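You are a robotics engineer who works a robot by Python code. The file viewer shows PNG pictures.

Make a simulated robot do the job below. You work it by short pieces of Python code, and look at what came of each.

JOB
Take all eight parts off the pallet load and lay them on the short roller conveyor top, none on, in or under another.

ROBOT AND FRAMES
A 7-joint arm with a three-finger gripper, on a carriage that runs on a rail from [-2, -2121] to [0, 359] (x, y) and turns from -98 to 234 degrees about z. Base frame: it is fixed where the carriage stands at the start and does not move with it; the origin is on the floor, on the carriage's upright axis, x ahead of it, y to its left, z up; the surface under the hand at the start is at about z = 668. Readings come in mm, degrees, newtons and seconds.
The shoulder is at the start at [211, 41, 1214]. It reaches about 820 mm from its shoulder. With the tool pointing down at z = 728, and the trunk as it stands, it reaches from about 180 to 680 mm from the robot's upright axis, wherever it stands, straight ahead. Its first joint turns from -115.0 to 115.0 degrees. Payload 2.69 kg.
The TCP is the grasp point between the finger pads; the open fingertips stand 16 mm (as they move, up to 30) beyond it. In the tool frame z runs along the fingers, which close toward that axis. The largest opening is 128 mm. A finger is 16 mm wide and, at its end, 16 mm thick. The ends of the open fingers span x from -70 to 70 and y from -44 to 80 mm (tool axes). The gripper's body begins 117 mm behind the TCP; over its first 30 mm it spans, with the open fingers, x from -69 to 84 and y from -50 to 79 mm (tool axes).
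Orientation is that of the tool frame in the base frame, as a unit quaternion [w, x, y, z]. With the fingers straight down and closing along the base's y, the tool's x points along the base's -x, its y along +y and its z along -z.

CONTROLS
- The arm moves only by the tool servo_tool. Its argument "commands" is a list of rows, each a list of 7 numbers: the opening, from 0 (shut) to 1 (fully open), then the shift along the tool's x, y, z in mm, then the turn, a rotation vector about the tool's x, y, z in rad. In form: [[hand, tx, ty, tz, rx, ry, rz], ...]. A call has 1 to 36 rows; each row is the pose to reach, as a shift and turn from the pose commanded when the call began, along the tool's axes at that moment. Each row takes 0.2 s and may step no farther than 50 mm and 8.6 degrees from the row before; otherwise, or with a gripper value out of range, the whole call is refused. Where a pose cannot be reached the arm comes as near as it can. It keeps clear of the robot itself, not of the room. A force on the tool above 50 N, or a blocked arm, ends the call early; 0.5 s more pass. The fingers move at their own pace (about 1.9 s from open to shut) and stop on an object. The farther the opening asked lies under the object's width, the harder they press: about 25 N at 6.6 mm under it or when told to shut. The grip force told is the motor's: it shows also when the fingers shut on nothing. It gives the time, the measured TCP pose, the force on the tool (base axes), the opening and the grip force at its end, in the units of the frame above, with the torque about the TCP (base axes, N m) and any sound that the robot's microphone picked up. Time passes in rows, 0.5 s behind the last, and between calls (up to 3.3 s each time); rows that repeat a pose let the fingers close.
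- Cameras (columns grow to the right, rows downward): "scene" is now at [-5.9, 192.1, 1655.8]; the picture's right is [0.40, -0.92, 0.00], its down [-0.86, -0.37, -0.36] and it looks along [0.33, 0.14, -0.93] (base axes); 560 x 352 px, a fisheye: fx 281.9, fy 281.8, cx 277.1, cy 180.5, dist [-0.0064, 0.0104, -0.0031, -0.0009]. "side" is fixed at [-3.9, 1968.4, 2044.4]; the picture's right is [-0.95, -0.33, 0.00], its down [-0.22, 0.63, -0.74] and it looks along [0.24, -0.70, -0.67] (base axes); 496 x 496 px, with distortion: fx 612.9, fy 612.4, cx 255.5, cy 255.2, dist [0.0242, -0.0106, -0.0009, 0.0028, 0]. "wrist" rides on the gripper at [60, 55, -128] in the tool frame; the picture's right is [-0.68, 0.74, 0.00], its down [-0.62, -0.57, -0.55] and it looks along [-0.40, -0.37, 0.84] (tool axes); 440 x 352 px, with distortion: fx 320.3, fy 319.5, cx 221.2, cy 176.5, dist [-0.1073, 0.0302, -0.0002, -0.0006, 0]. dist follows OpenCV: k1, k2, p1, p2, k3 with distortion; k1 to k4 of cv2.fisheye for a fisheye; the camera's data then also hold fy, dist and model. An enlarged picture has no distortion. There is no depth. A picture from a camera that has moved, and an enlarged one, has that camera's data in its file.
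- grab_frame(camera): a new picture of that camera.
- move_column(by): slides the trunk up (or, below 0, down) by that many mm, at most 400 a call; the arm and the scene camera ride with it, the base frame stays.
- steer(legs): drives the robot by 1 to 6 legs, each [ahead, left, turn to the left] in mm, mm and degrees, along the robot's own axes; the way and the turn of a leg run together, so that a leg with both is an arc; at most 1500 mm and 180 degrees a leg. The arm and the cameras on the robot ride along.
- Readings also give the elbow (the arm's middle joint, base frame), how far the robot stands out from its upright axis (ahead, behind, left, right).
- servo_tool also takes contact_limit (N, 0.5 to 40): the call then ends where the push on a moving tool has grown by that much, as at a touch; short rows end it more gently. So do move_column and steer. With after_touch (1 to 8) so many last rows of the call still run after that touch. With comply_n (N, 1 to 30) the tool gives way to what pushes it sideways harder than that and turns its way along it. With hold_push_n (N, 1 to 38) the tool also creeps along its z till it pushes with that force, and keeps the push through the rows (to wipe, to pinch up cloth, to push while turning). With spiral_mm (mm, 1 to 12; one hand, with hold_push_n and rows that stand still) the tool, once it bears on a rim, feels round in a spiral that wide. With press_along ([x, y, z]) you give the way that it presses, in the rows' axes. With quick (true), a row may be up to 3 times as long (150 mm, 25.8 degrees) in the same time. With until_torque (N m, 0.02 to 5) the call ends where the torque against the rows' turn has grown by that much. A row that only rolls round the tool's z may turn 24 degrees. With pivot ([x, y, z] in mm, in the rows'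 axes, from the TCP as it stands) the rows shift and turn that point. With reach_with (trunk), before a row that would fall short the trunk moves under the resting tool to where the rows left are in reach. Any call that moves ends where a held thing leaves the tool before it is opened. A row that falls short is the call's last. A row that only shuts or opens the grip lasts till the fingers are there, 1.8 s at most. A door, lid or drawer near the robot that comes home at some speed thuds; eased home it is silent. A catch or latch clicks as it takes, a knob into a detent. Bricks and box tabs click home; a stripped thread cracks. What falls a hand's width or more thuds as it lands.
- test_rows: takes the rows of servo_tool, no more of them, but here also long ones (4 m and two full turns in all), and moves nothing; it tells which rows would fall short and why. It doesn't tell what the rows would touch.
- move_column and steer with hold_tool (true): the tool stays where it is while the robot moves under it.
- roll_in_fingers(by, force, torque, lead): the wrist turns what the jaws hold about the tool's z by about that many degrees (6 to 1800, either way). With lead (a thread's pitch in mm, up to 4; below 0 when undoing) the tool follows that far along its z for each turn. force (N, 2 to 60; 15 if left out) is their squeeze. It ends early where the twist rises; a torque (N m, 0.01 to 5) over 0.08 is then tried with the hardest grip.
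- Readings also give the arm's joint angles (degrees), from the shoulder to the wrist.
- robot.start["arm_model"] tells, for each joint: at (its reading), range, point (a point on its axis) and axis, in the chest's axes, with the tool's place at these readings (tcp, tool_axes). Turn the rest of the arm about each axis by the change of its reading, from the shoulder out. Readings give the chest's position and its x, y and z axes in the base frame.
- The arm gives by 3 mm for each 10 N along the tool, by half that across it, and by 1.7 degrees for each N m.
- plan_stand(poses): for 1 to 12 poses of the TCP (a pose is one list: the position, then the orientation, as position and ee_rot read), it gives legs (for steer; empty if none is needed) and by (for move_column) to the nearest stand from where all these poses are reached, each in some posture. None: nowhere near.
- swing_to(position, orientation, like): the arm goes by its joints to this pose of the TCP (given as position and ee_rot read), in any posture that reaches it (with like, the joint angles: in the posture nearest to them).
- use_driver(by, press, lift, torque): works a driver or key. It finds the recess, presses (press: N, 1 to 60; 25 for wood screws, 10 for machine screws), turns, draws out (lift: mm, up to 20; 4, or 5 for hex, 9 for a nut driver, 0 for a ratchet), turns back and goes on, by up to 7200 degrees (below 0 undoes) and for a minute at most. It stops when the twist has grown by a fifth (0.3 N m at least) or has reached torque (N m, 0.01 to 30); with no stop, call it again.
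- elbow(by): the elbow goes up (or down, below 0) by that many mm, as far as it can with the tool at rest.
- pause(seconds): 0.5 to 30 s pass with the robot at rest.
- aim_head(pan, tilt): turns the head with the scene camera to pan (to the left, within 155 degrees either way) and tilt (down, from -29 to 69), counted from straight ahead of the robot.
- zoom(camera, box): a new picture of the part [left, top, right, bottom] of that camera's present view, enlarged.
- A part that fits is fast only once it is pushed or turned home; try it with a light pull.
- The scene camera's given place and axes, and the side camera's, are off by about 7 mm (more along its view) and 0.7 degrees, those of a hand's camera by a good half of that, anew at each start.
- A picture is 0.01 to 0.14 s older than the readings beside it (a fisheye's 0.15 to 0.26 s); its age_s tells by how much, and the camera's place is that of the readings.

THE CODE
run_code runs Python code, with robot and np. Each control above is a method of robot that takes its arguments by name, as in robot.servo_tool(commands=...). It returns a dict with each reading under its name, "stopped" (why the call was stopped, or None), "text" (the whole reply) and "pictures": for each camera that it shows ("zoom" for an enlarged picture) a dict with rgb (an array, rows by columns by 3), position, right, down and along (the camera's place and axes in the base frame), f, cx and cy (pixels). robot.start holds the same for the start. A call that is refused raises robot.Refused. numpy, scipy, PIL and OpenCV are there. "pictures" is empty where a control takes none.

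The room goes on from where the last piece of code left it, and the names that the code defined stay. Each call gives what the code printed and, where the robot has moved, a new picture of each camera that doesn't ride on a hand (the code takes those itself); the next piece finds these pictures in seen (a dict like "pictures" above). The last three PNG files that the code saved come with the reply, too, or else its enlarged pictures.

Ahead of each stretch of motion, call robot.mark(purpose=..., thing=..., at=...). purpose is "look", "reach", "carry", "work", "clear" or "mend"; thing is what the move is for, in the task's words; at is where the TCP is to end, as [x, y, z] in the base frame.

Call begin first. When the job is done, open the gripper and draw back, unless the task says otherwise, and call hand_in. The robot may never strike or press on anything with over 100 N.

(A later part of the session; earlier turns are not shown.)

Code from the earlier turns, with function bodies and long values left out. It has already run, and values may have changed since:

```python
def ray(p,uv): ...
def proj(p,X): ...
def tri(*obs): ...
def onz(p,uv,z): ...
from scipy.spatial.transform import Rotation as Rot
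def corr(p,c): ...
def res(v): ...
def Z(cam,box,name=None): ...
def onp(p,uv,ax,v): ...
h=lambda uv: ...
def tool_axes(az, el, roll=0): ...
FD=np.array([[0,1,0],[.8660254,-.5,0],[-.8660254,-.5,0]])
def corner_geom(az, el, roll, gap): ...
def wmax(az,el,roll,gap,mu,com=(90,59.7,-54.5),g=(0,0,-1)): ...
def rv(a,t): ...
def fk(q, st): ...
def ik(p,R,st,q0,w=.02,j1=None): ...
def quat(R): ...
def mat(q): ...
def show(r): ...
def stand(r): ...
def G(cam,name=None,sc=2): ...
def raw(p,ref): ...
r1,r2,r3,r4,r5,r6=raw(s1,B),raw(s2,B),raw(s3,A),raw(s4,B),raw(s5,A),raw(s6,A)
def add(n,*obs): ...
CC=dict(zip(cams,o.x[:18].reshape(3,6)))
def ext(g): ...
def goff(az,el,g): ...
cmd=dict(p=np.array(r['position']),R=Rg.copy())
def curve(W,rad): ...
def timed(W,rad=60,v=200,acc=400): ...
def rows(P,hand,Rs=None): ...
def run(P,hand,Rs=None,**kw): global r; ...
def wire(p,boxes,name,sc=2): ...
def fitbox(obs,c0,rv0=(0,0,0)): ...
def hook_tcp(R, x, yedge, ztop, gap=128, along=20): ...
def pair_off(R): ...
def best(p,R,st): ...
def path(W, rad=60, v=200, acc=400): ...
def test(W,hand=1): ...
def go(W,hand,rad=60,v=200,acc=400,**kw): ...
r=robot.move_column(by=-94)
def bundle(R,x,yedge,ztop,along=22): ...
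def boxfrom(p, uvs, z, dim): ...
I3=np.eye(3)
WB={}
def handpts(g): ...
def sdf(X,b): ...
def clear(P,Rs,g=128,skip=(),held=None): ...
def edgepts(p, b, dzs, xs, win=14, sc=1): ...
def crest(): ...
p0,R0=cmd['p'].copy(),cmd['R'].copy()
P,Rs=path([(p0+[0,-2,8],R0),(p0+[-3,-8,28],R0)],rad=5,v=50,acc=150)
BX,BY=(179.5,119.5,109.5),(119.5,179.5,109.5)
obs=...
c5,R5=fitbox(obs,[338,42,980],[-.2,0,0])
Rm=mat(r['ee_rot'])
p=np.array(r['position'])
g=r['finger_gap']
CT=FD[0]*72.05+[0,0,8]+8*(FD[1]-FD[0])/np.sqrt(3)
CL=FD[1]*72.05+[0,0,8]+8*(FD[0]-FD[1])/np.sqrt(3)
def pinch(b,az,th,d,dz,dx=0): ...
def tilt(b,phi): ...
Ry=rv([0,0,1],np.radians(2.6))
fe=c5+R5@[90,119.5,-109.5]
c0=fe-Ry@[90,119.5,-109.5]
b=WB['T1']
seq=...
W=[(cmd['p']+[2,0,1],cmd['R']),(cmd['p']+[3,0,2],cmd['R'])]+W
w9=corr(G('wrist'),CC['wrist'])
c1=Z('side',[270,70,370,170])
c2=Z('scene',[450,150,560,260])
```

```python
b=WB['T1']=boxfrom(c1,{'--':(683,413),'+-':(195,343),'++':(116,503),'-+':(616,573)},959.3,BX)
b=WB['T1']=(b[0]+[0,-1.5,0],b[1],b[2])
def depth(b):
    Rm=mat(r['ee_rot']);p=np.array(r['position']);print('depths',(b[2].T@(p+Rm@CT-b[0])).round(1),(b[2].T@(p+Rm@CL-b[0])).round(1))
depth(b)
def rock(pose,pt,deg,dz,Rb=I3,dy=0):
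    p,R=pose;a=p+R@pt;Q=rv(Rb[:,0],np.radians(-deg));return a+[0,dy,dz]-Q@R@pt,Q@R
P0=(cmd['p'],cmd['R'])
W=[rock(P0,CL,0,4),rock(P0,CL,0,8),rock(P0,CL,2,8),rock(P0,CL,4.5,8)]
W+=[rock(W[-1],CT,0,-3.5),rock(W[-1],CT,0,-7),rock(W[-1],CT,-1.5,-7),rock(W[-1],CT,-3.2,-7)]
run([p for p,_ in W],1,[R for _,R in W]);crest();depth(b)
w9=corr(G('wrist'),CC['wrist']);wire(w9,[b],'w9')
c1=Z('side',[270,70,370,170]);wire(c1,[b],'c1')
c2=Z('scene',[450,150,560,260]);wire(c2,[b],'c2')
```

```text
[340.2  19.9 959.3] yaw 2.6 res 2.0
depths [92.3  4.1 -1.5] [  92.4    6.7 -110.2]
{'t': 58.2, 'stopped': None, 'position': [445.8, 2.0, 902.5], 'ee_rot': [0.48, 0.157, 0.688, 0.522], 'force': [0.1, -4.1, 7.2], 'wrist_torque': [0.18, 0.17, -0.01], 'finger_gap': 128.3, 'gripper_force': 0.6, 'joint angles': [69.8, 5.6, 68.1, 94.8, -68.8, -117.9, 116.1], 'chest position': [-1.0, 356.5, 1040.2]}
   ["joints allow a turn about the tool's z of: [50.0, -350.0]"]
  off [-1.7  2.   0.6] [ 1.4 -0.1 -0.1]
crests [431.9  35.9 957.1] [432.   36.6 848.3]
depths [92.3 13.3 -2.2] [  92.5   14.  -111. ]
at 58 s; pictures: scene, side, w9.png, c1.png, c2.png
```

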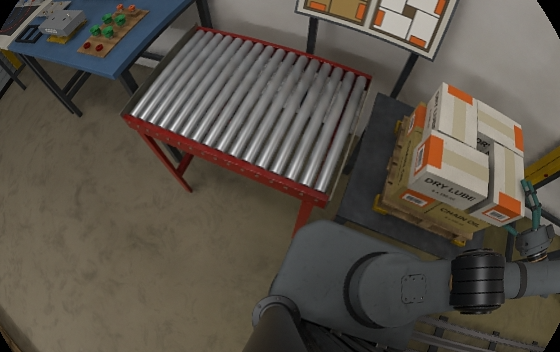

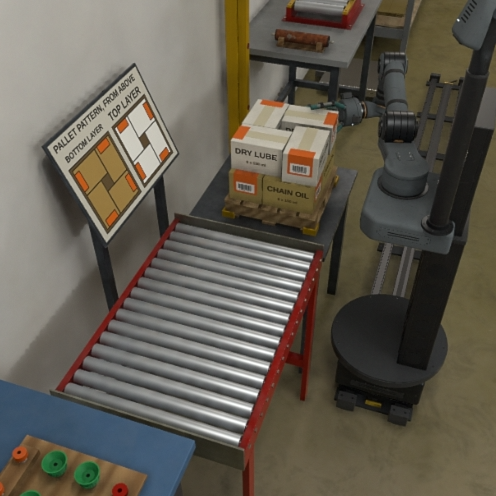

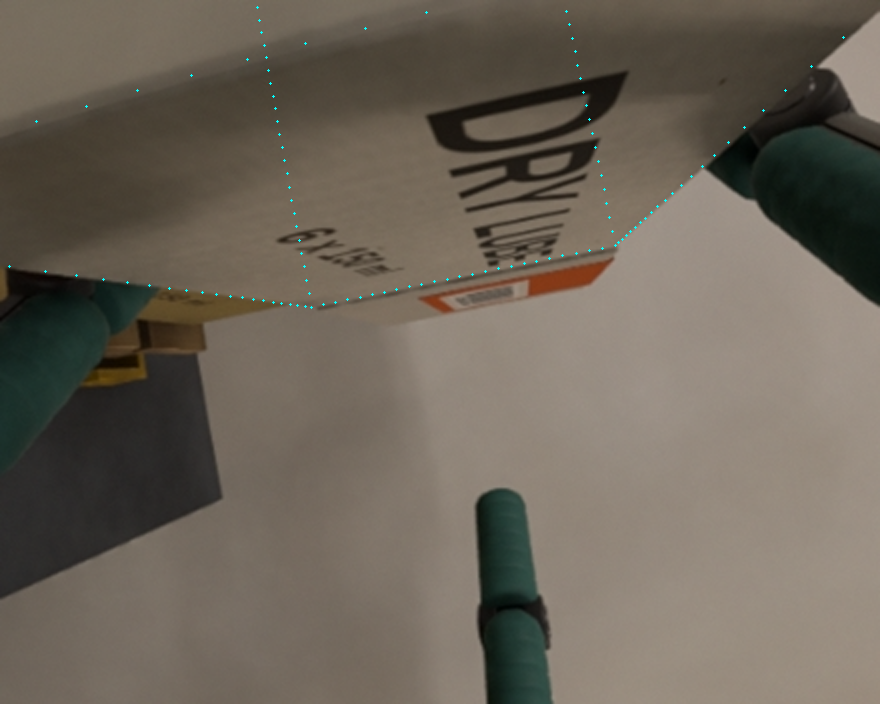

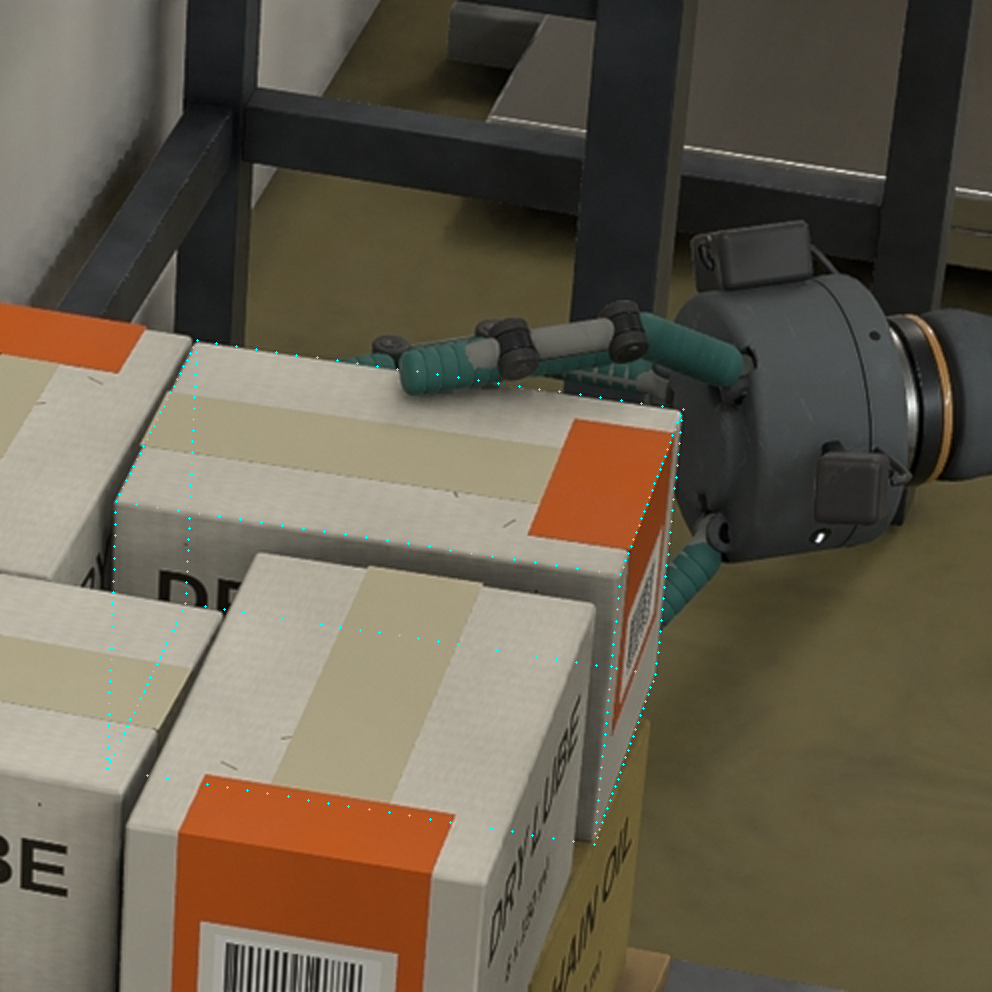

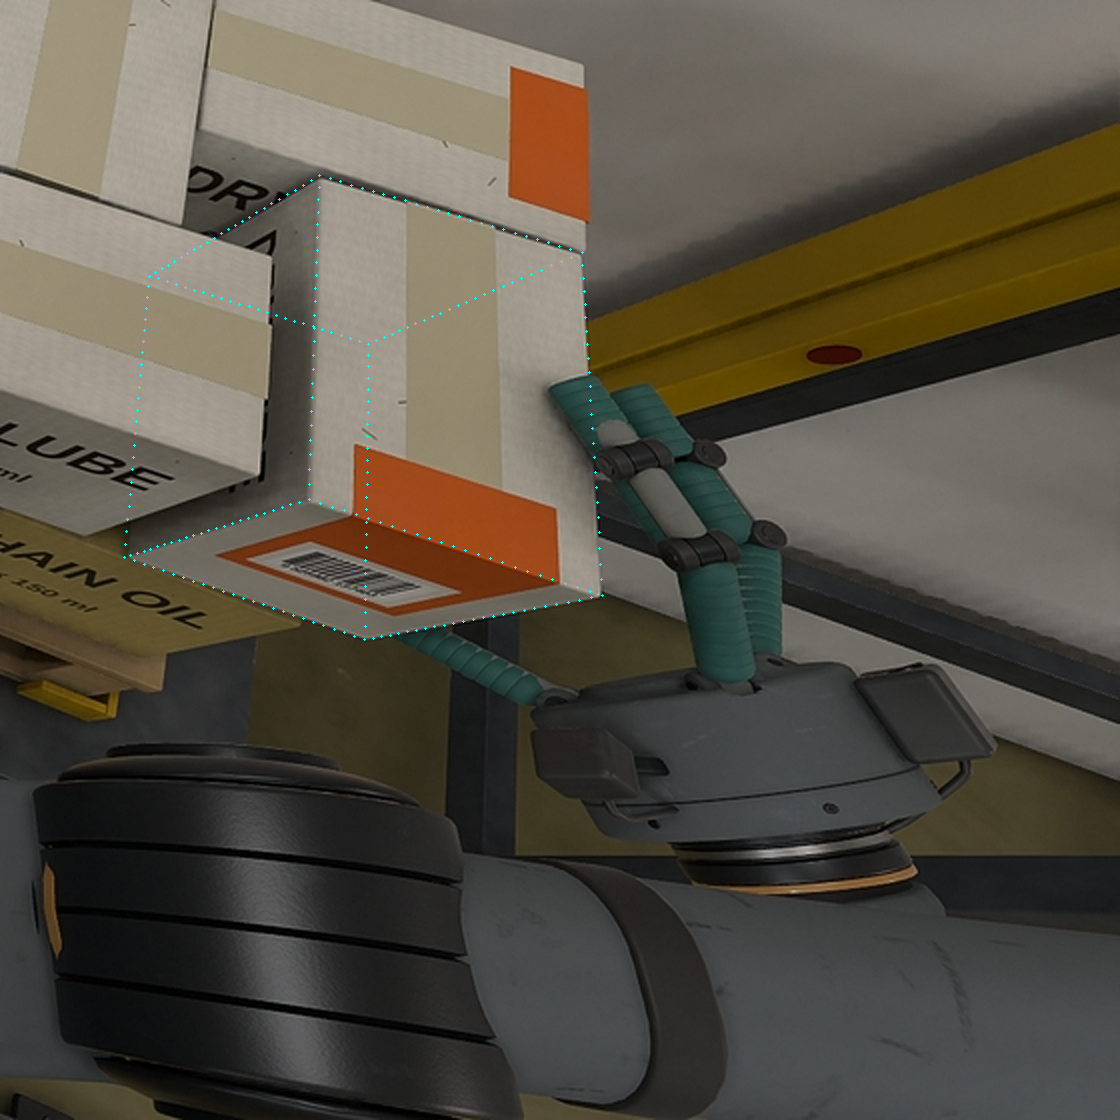

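```python
robot.mark(purpose='carry',thing='first top part',at=[660,1010,815])
def rel(b):
    Rm=mat(r['ee_rot']);p=np.array(r['position']);return (Rm.T@(b[0]-p),b[1],Rm.T@b[2])
def held(hb,pose=None):
    p,R=pose if pose is not None else (np.array(r['position']),mat(r['ee_rot']));return (p+R@hb[0],hb[1],R@hb[2])
HB=rel(b)
p0,R0=cmd['p'].copy(),cmd['R'].copy()
run([p0+[0,0,2]],0.88)
w9=corr(G('wrist'),CC['wrist']);wire(w9,[held(HB)],'w9')
if r['finger_gap']>122:
    go([(p0+[-2,-1,16],R0)],0.88,v=50,acc=150);crest()
    w10=corr(G('wrist'),CC['wrist']);wire(w10,[held(HB)],'w10')
    c1=Z('side',[270,70,370,170]);wire(c1,[held(HB)],'c1')
```

```text
{'t': 58.9, 'stopped': None, 'position': [445.5, 2.3, 902.8], 'ee_rot': [0.478, 0.155, 0.689, 0.522], 'force': [0.0, -1.9, -1.0], 'wrist_torque': [0.07, 0.17, 0.09], 'finger_gap': 127.2, 'gripper_force': 20.8, 'joint angles': [69.8, 5.6, 68.1, 94.6, -69.0, -118.1, 116.4], 'chest position': [-0.8, 356.3, 1040.0]}
   ["joints allow a turn about the tool's z of: [50.0, -350.0]"]
  off [-2.   2.3 -1.1] [ 1.2 -0.   0.2]
{'t': 60.4, 'stopped': None, 'position': [445.8, 1.9, 917.2], 'ee_rot': [0.481, 0.151, 0.691, 0.518], 'force': [-0.2, -0.7, -9.0], 'wrist_torque': [-0.66, -0.19, -0.02], 'finger_gap': 127.2, 'gripper_force': 21.1, 'joint angles': [69.9, 5.7, 65.3, 96.3, -69.0, -118.3, 116.7], 'chest position': [-0.0, 356.2, 1040.3]}
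   ["joints allow a turn about the tool's z of: [50.0, -350.0]"]
  off [ 0.3  2.9 -0.7] [ 0.5 -0.3  0.2]
crests [431.5  36.5 971.2] [432.1  35.6 862.5]
at 60 s; pictures: scene, side, w9.png, w10.png, c1.png
```

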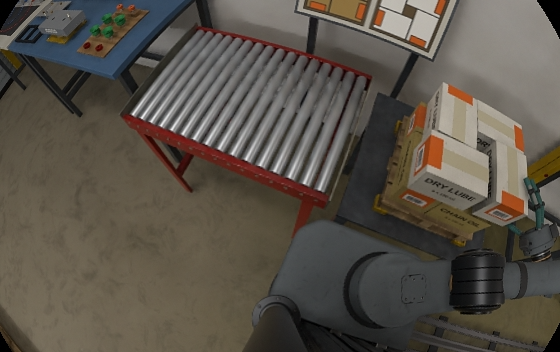

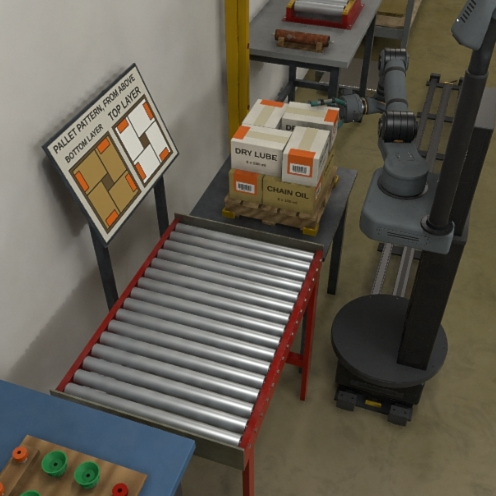

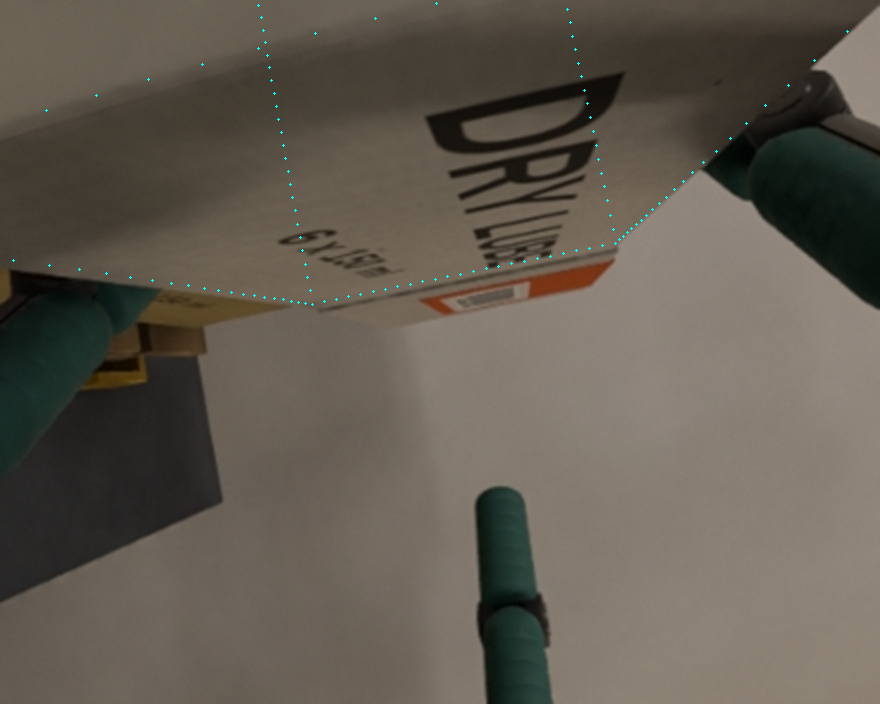

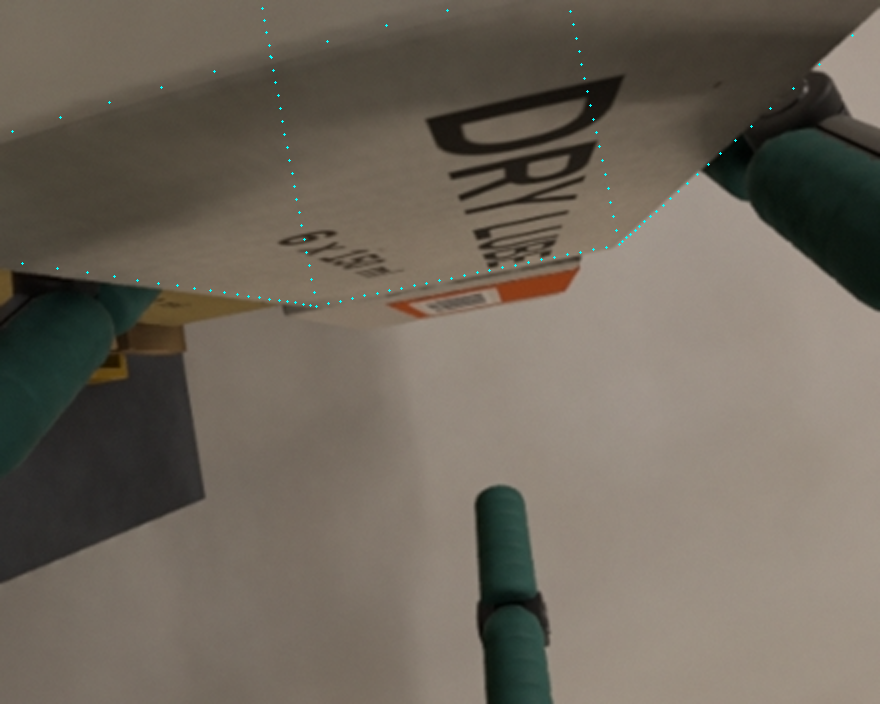

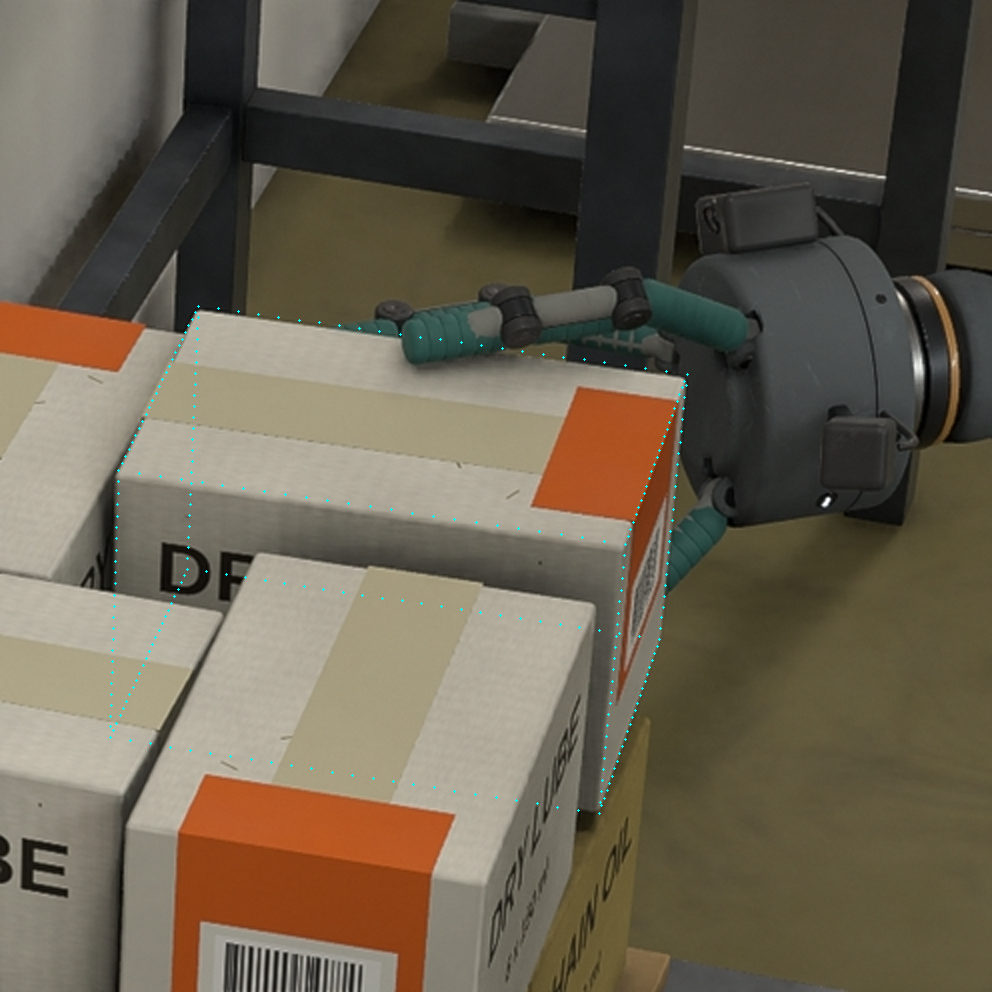

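```python
q4,q5=corr(r4,CC['side']),corr(r5,CC['scene'])
print([onp(q5,h(uv),0,256) for uv in [(530,793),(35,589)]],[onp(q4,h(uv),0,255) for uv in [(661,618),(857,108)]])
d1=Z('scene',[265,150,345,230],'d1');d2=Z('side',[262,235,345,318],'d2');d3=Z('scene',[110,80,190,160],'d3')
def boxpts(hb):
    g=np.array([[x,y,z] for x in np.linspace(0,1,7) for y in np.linspace(0,1,7) for z in (0,-.5,-1)]);return hb[0]+(g*hb[1])@hb[2].T
def carrypose(hb,xc,yf,zb,phi=0,yaw=0):
    # box with middle xc, near face yf and bottom zb when level, tilted by phi about its far bottom edge
    Ry=rv([0,0,1],np.radians(yaw));b=tilt((np.array([xc,yf,zb+hb[1][2]])-Ry@[hb[1][0]/2,0,0],hb[1],Ry),phi)
    R=b[2]@hb[2].T;return b[0]-R@hb[0],R
Wc=[carrypose(HB,420,18,905,0,2),carrypose(HB,420,18,1020,0,2),carrypose(HB,655,330,1010),carrypose(HB,665,640,880,4),carrypose(HB,660,1025,790,13),carrypose(HB,660,1025,752,14)]
P,Rs=path(Wc,rad=[20,45,120,120,40],v=190,acc=350);print(len(P));clear(P,Rs,skip=['T1'],held=boxpts(HB))
print(test(list(zip(P,Rs))[1::2]+[carrypose(HB,660,1025,730,14)],.88))
```

```text
[array([256. , 547.3, 712.5]), array([256. , 687.1, 712.5])] [array([ 255., 1239.,  723.]), array([ 255. , 1099.5,  721.3])]
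38
T3:3 T3:8 T3:11 T3:12 T3:36 T3:51 T3:58 T3:57 T3:46 T3:38 T3:27 T3:25 T4:24 T4:22 T4:18 T4:12 T4:12 T2:17 T2:6 T2:-7 T2:-19 T2:-21 T2:5 T2:39 sign:68 sign:68 sign:68 sign:69 sign:69 sign:70 sign:73 conv:75 conv:68 conv:61 conv:54 conv:41 conv:22 conv:14
every row is in reach
at 60 s; pictures: scene, side, d1.png, d2.png, d3.png
```

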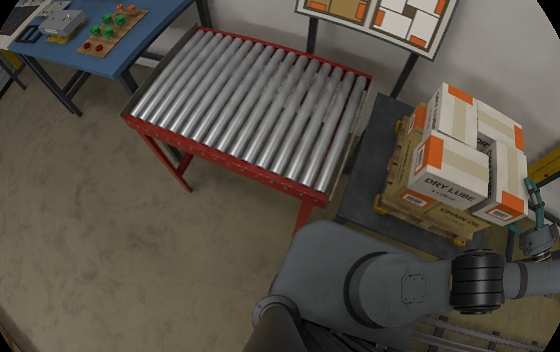

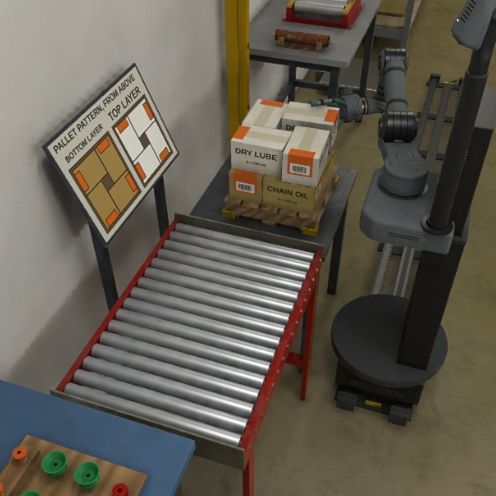

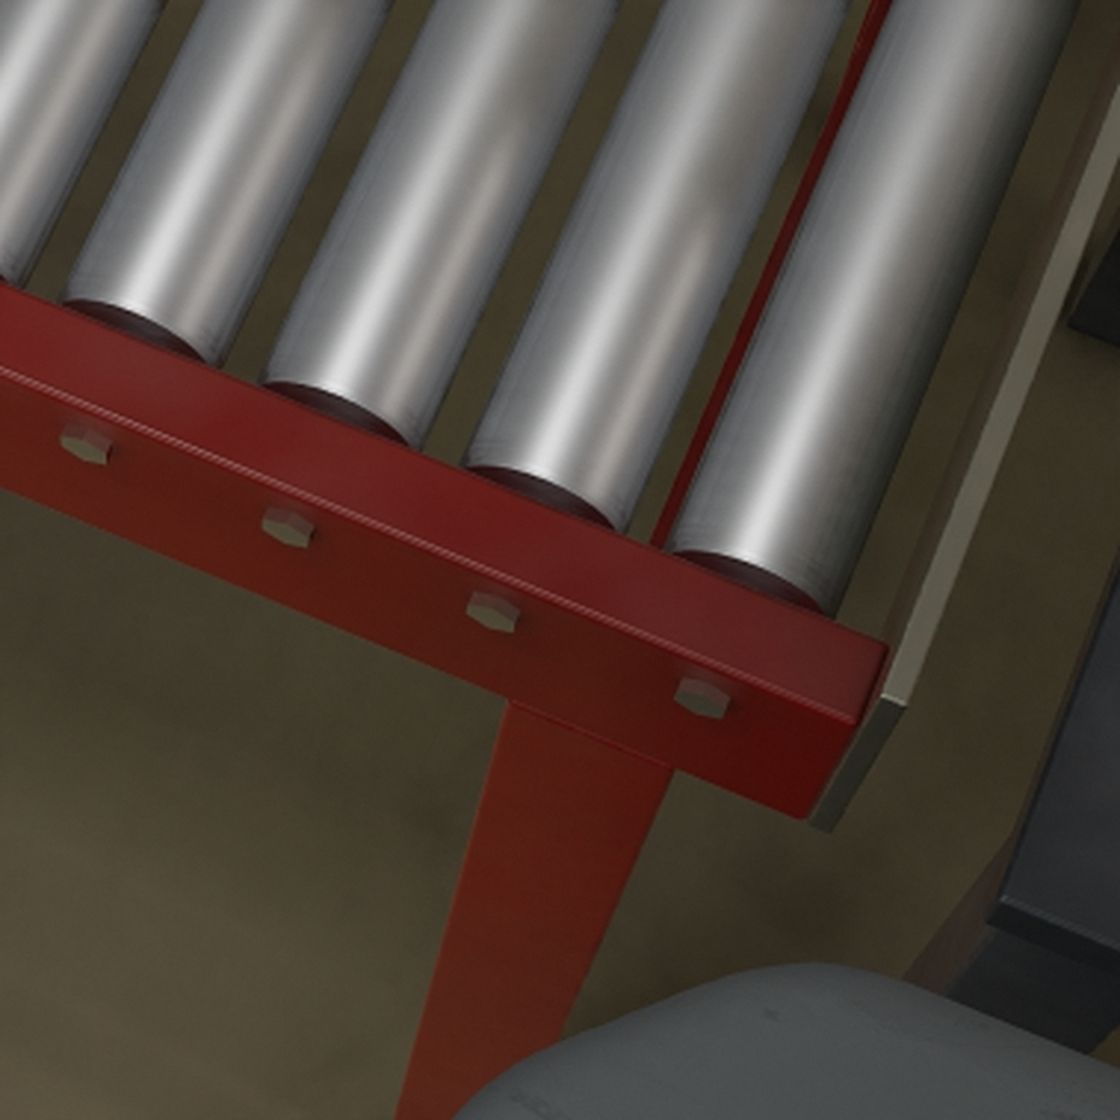

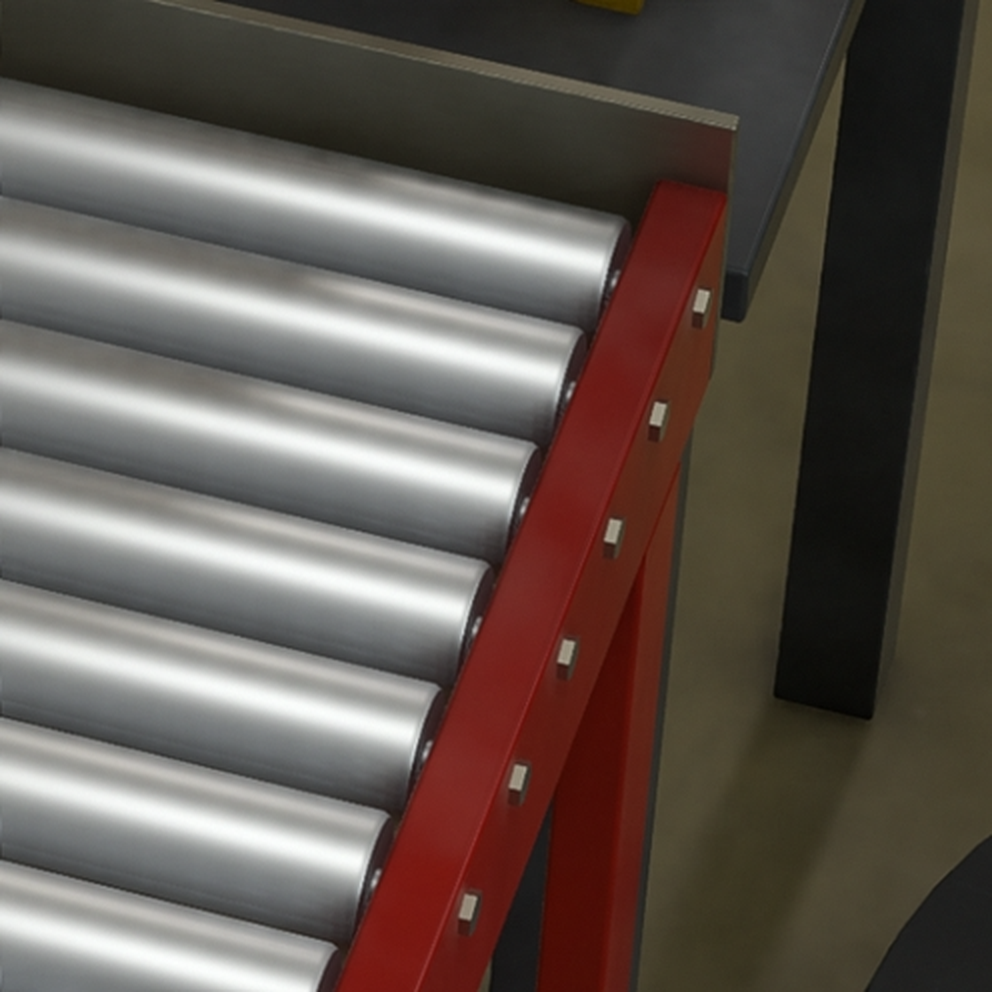

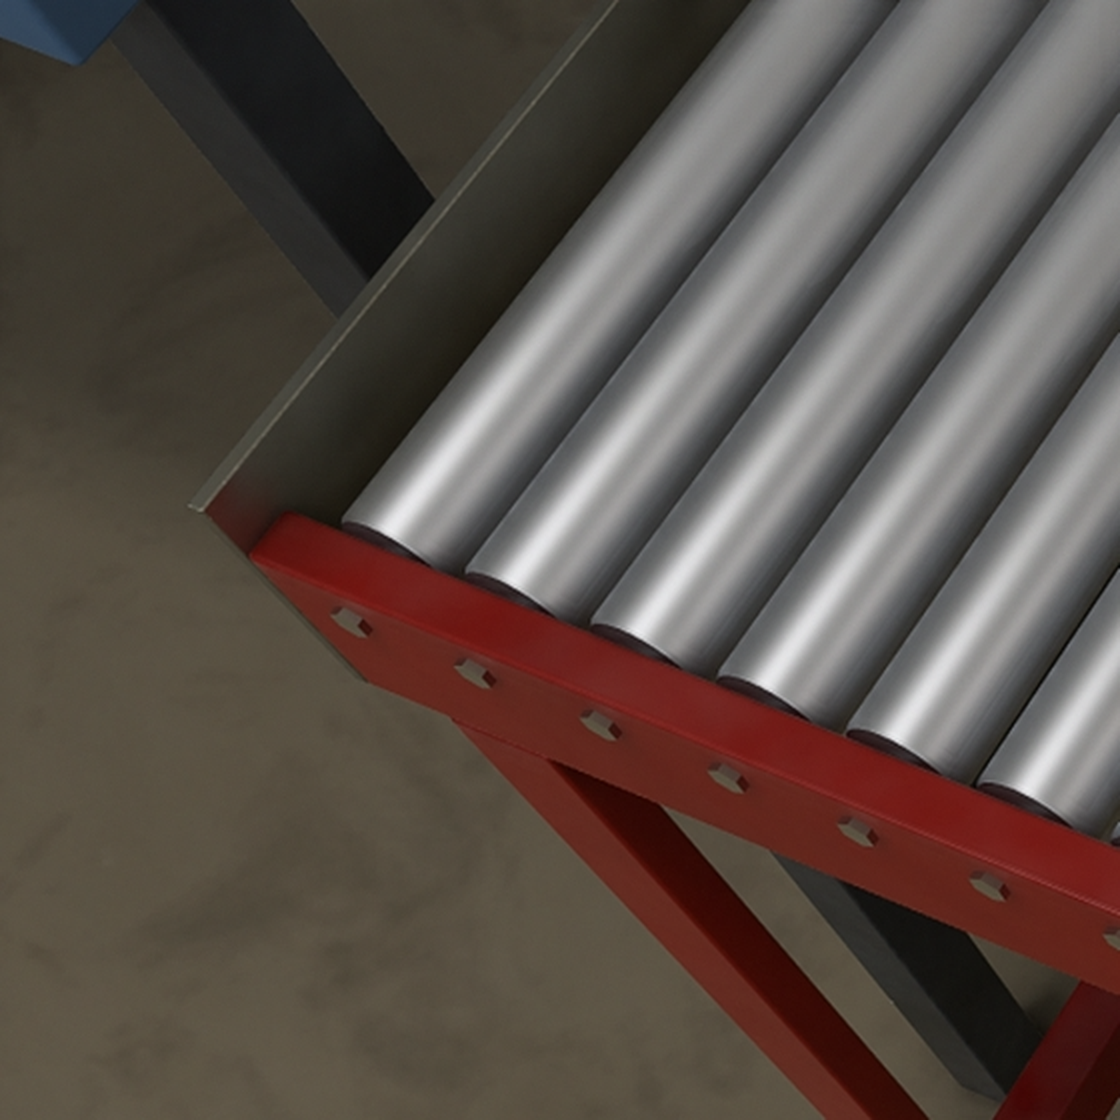

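```python
for a,b_ in [((701,701),(704,304)),((492,616),(661,417)),((287,531),(615,536)),((86,447),(569,656))]: print(tri((d1,h(a)),(d2,h(b_))))
for a,b_ in [((348,624),(661,618)),((472,675),(729,440)),((598,727),(794,270)),((725,780),(857,108))]: print(tri((d3,h(a)),(q4,h(b_))))
print('plate',tri((d1,h((893,700))),(d2,h((736,122)))),tri((d3,h((197,510))),(q4,h((596,660)))))
Wc=[carrypose(HB,418,18,905,0,2),carrypose(HB,418,18,1022,0,2),carrypose(HB,655,300,1016),carrypose(HB,665,600,1000,4),carrypose(HB,660,1025,800,13),carrypose(HB,660,1025,755,14)]
P,Rs=path(Wc,rad=[20,45,120,90,40],v=210,acc=380);print(len(P));m=clear(P,Rs,skip=['T1'],held=boxpts(HB));assert m[4:-1].min()>18
robot.mark(purpose='carry',thing='first top part',at=carrypose(HB,660,1025,735,14)[0].round().tolist())
go(Wc,.88,rad=[20,45,120,90,40],v=210,acc=380)
w10=corr(G('wrist'),CC['wrist']);wire(w10,[held(HB)],'w10')
c1=Z('side',[90,230,250,390]);wire(c1,[held(HB)],'c1')
```

```text
(array([254.6, 542.8, 719.1]), [0.5, 0.5])
(array([254.5, 589. , 719. ]), [0.6, 0.6])
(array([254.9, 635.3, 718.1]), [0.6, 0.6])
(array([254.9, 681.5, 718.4]), [0.5, 0.5])
(array([ 254.9, 1237.4,  719.9]), [0.7, 0.7])
(array([ 254.9, 1191.1,  719.9]), [0.7, 0.7])
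(array([ 254.9, 1144.7,  719.8]), [0.6, 0.6])
(array([ 254.7, 1098.6,  719.7]), [0.6, 0.6])
plate (array([257.2, 508.7, 755. ]), [0.3, 0.3]) (array([ 257.7, 1270.9,  755.6]), [0.7, 0.7])
36
T3:4 T3:10 T3:13 T3:17 T3:41 T3:55 T3:60 T3:58 T3:44 T3:33 T3:30 T3:29 T4:28 T4:27 T4:26 T4:27 T2:49 T2:50 T4:50 T2:51 T2:60 sign:68 sign:68 sign:68 sign:69 sign:69 sign:69 sign:70 sign:71 sign:86 sign:94 conv:84 conv:68 conv:48 conv:26 conv:17
{'t': 68.1, 'stopped': None, 'position': [671.3, 1025.4, 850.9], 'ee_rot': [0.507, 0.111, 0.739, 0.43], 'force': [0.2, -0.1, -8.5], 'wrist_torque': [-0.69, -0.14, -0.01], 'finger_gap': 127.2, 'gripper_force': 21.8, 'joint angles': [-50.5, -4.3, 88.1, 44.2, 49.7, -48.2, 34.8], 'chest position': [0.7, 358.0, 1041.4]}
   ["joints allow a turn about the tool's z of: [180.0, -200.0]"]
  off [-3.7  4.6 10.7] [ 0.7 -0.1  0.4]
at 68 s; pictures: scene, side, w10.png, c1.png
```

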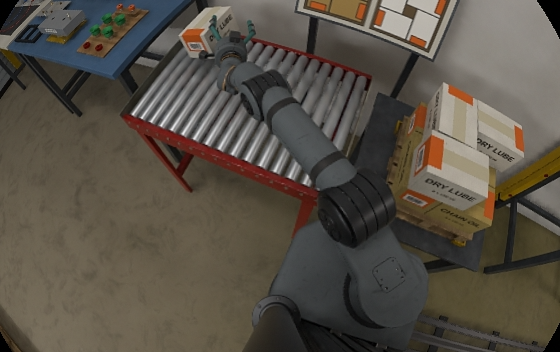

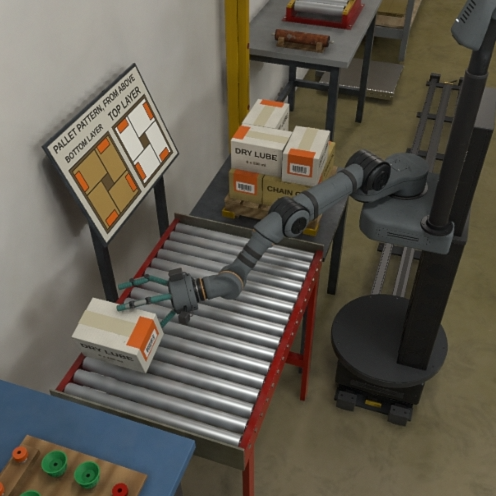

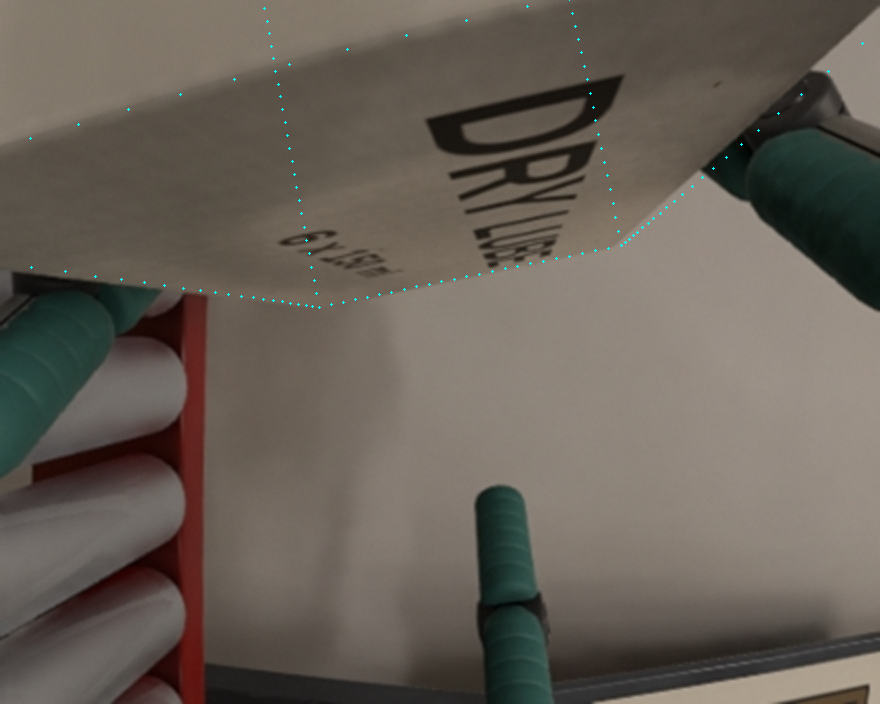

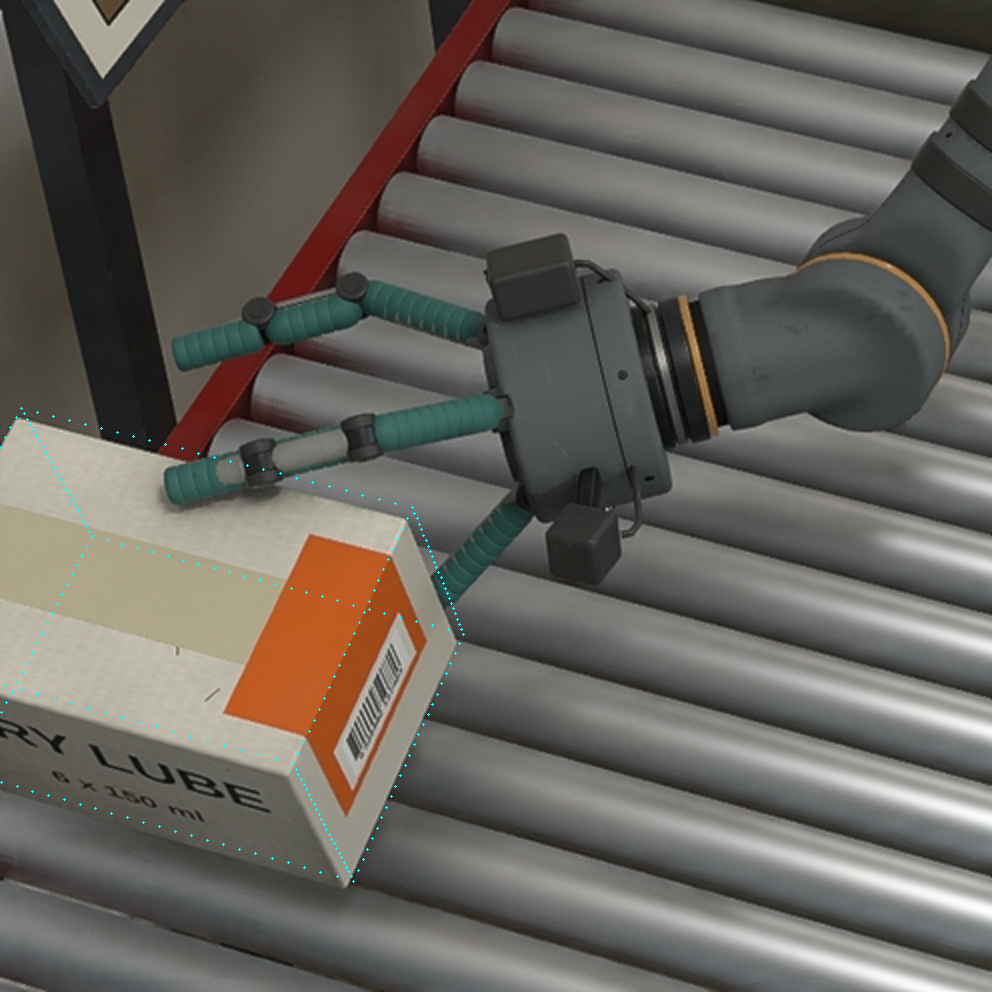

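```python
g_=robot.grab_frame(camera='wrist');print(g_['text'][:300])
def fe_(hb):
    b=held(hb);return (b[0]+b[2]@[b[1][0]/2,b[1][1],-b[1][2]]).round(1),np.degrees(Rot.from_matrix(b[2]).as_rotvec()).round(1)
p0=cmd['p'].copy()
run([p0-[0,0,k] for k in (5,10,15,19,23,26,29,32)],.88,contact_limit=3);print(fe_(HB));crest()
c1=Z('side',[70,250,210,390]);wire(c1,[held(HB)],'c1')
w10=corr(G('wrist'),CC['wrist']);wire(w10,[held(HB)],'w10')
```

```text
taken
{'t': 70.5, 'stopped': "stopped in row 8: the force on the tool changed by as much as was asked; the commanded pose now lies on the row's line, as far along as the tool got", 'position': [669.2, 1025.8, 822.0], 'ee_rot': [0.505, 0.114, 0.738, 0.434], 'force': [-0.2, 0.4, -5.1], 'wrist_torque': [-0.35, 0.08, -0.05], 'finger_gap': 127.2, 'gripper_force': 21.7, 'joint angles': [-52.0, -2.4, 96.3, 32.8, 50.6, -45.0, 31.8], 'chest position': [0.6, 357.8, 1041.4]}
   ["joints allow a turn about the tool's z of: [170.0, -200.0]", "stopped in row 8: the force on the tool changed by as much as was asked; the commanded pose now lies on the row's line, as far along as the tool got"]
(array([ 652.9, 1151.2,  739.6]), array([-12.8,   0.1,   0.5]))
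crests [ 656.5 1071.3  867.7] [ 656.7 1048.   761.4]
at 71 s; pictures: scene, side, c1.png, w10.png
```

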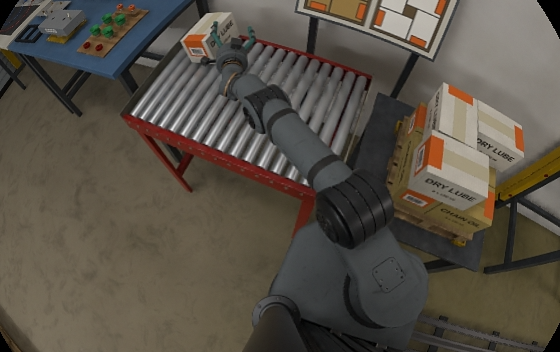

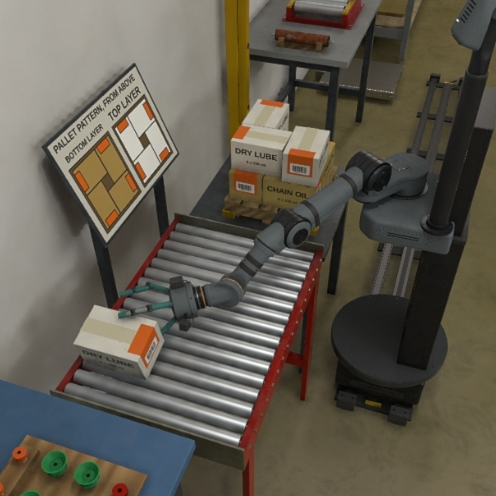

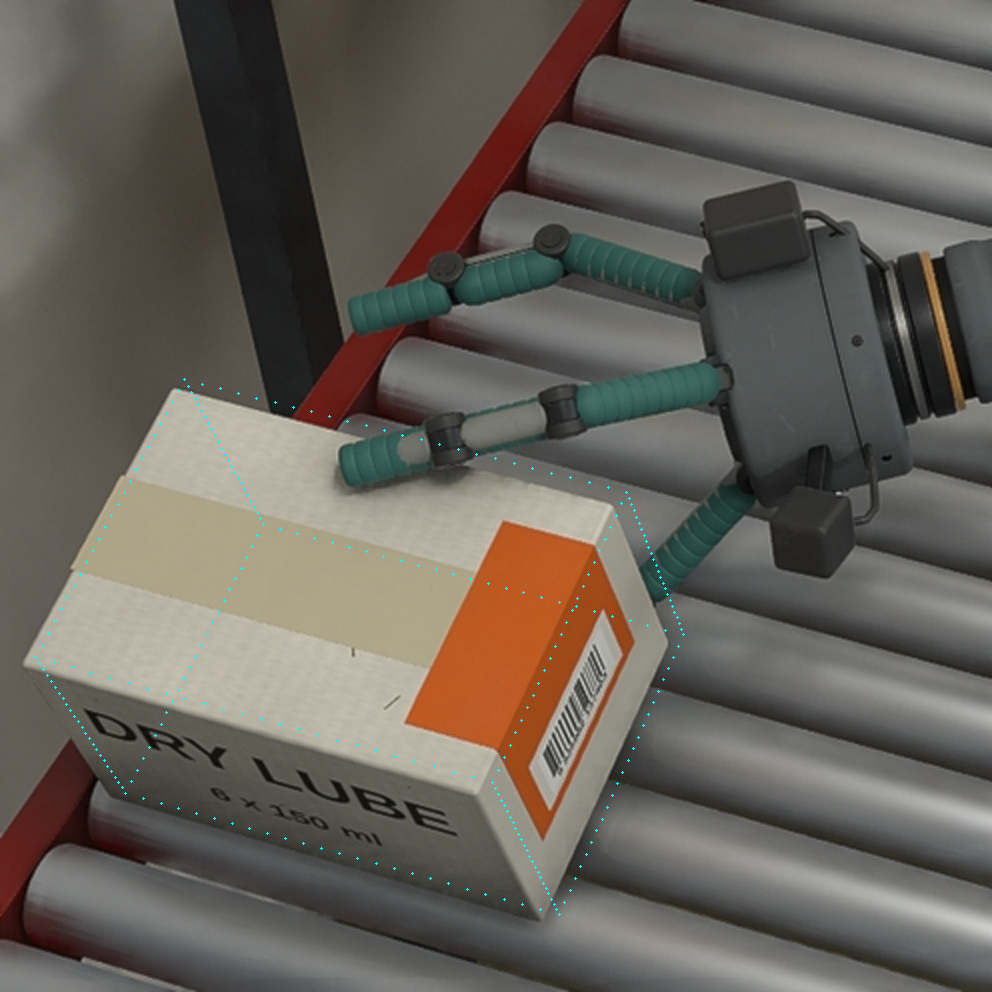

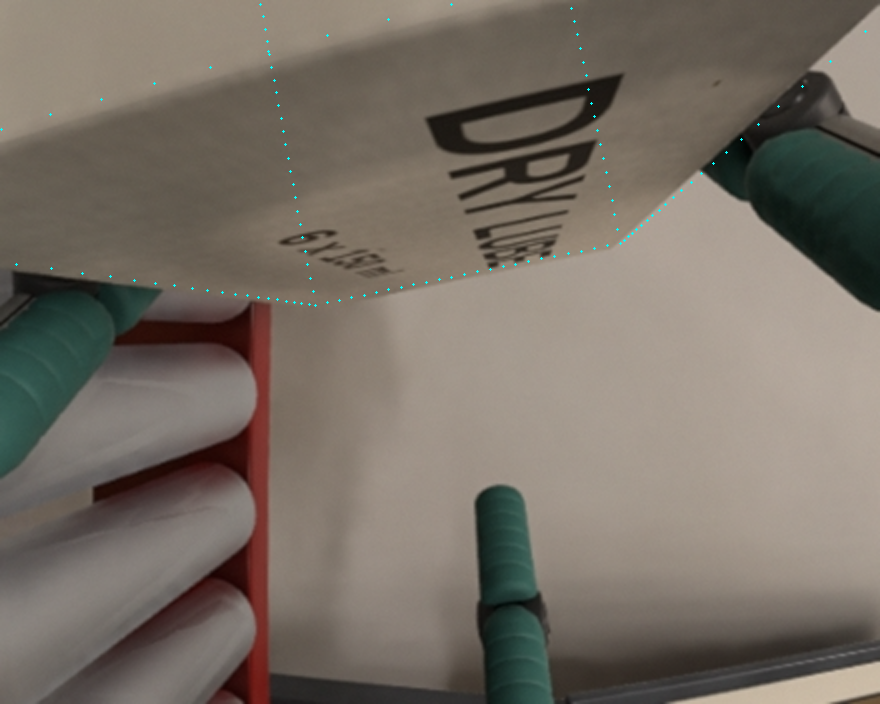

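```python
cmd['R']=rv([1,0,0],np.radians(.3))@mat(r['ee_rot'])
def release_rows(low=5):
    P0=(cmd['p'],cmd['R']);A_=rock(P0,CL,-4,0)
    return [P0,rock(P0,CL,-2,0),A_,rock(A_,CT,2.5,0),rock(A_,CT,5,-.5),rock(A_,CT,7.5,-1),rock(A_,CT,9.5,-low*.6),rock(A_,CT,11.5,-low),rock(A_,CT,13,-low,dy=-2),rock(A_,CT,14,-low,dy=-6)]
W=release_rows()
robot.mark(purpose='clear',thing='first top part',at=W[-1][0].round().tolist())
run([p for p,_ in W],1,[R for _,R in W]);crest()
c1=Z('side',[70,250,210,390],'c1')
w10=corr(G('wrist','w10'),CC['wrist'])
```

```text
{'t': 73.0, 'stopped': None, 'position': [670.3, 1006.0, 831.0], 'ee_rot': [0.516, 0.074, 0.769, 0.37], 'force': [1.5, 3.5, 0.4], 'wrist_torque': [0.48, 0.02, -0.14], 'finger_gap': 128.1, 'gripper_force': 0.7, 'joint angles': [-50.8, -3.3, 85.2, 51.0, 51.2, -47.4, 27.3], 'chest position': [0.5, 355.7, 1041.2]}
   ["joints allow a turn about the tool's z of: [190.0, -200.0]"]
  off [1.1 1.  4.1] [ 0.3 -0.3 -0.4]
crests [ 657.8 1058.5  868.5] [ 658.2 1018.1  767.5]
at 73 s; pictures: scene, side, c1.png, w10.png
```

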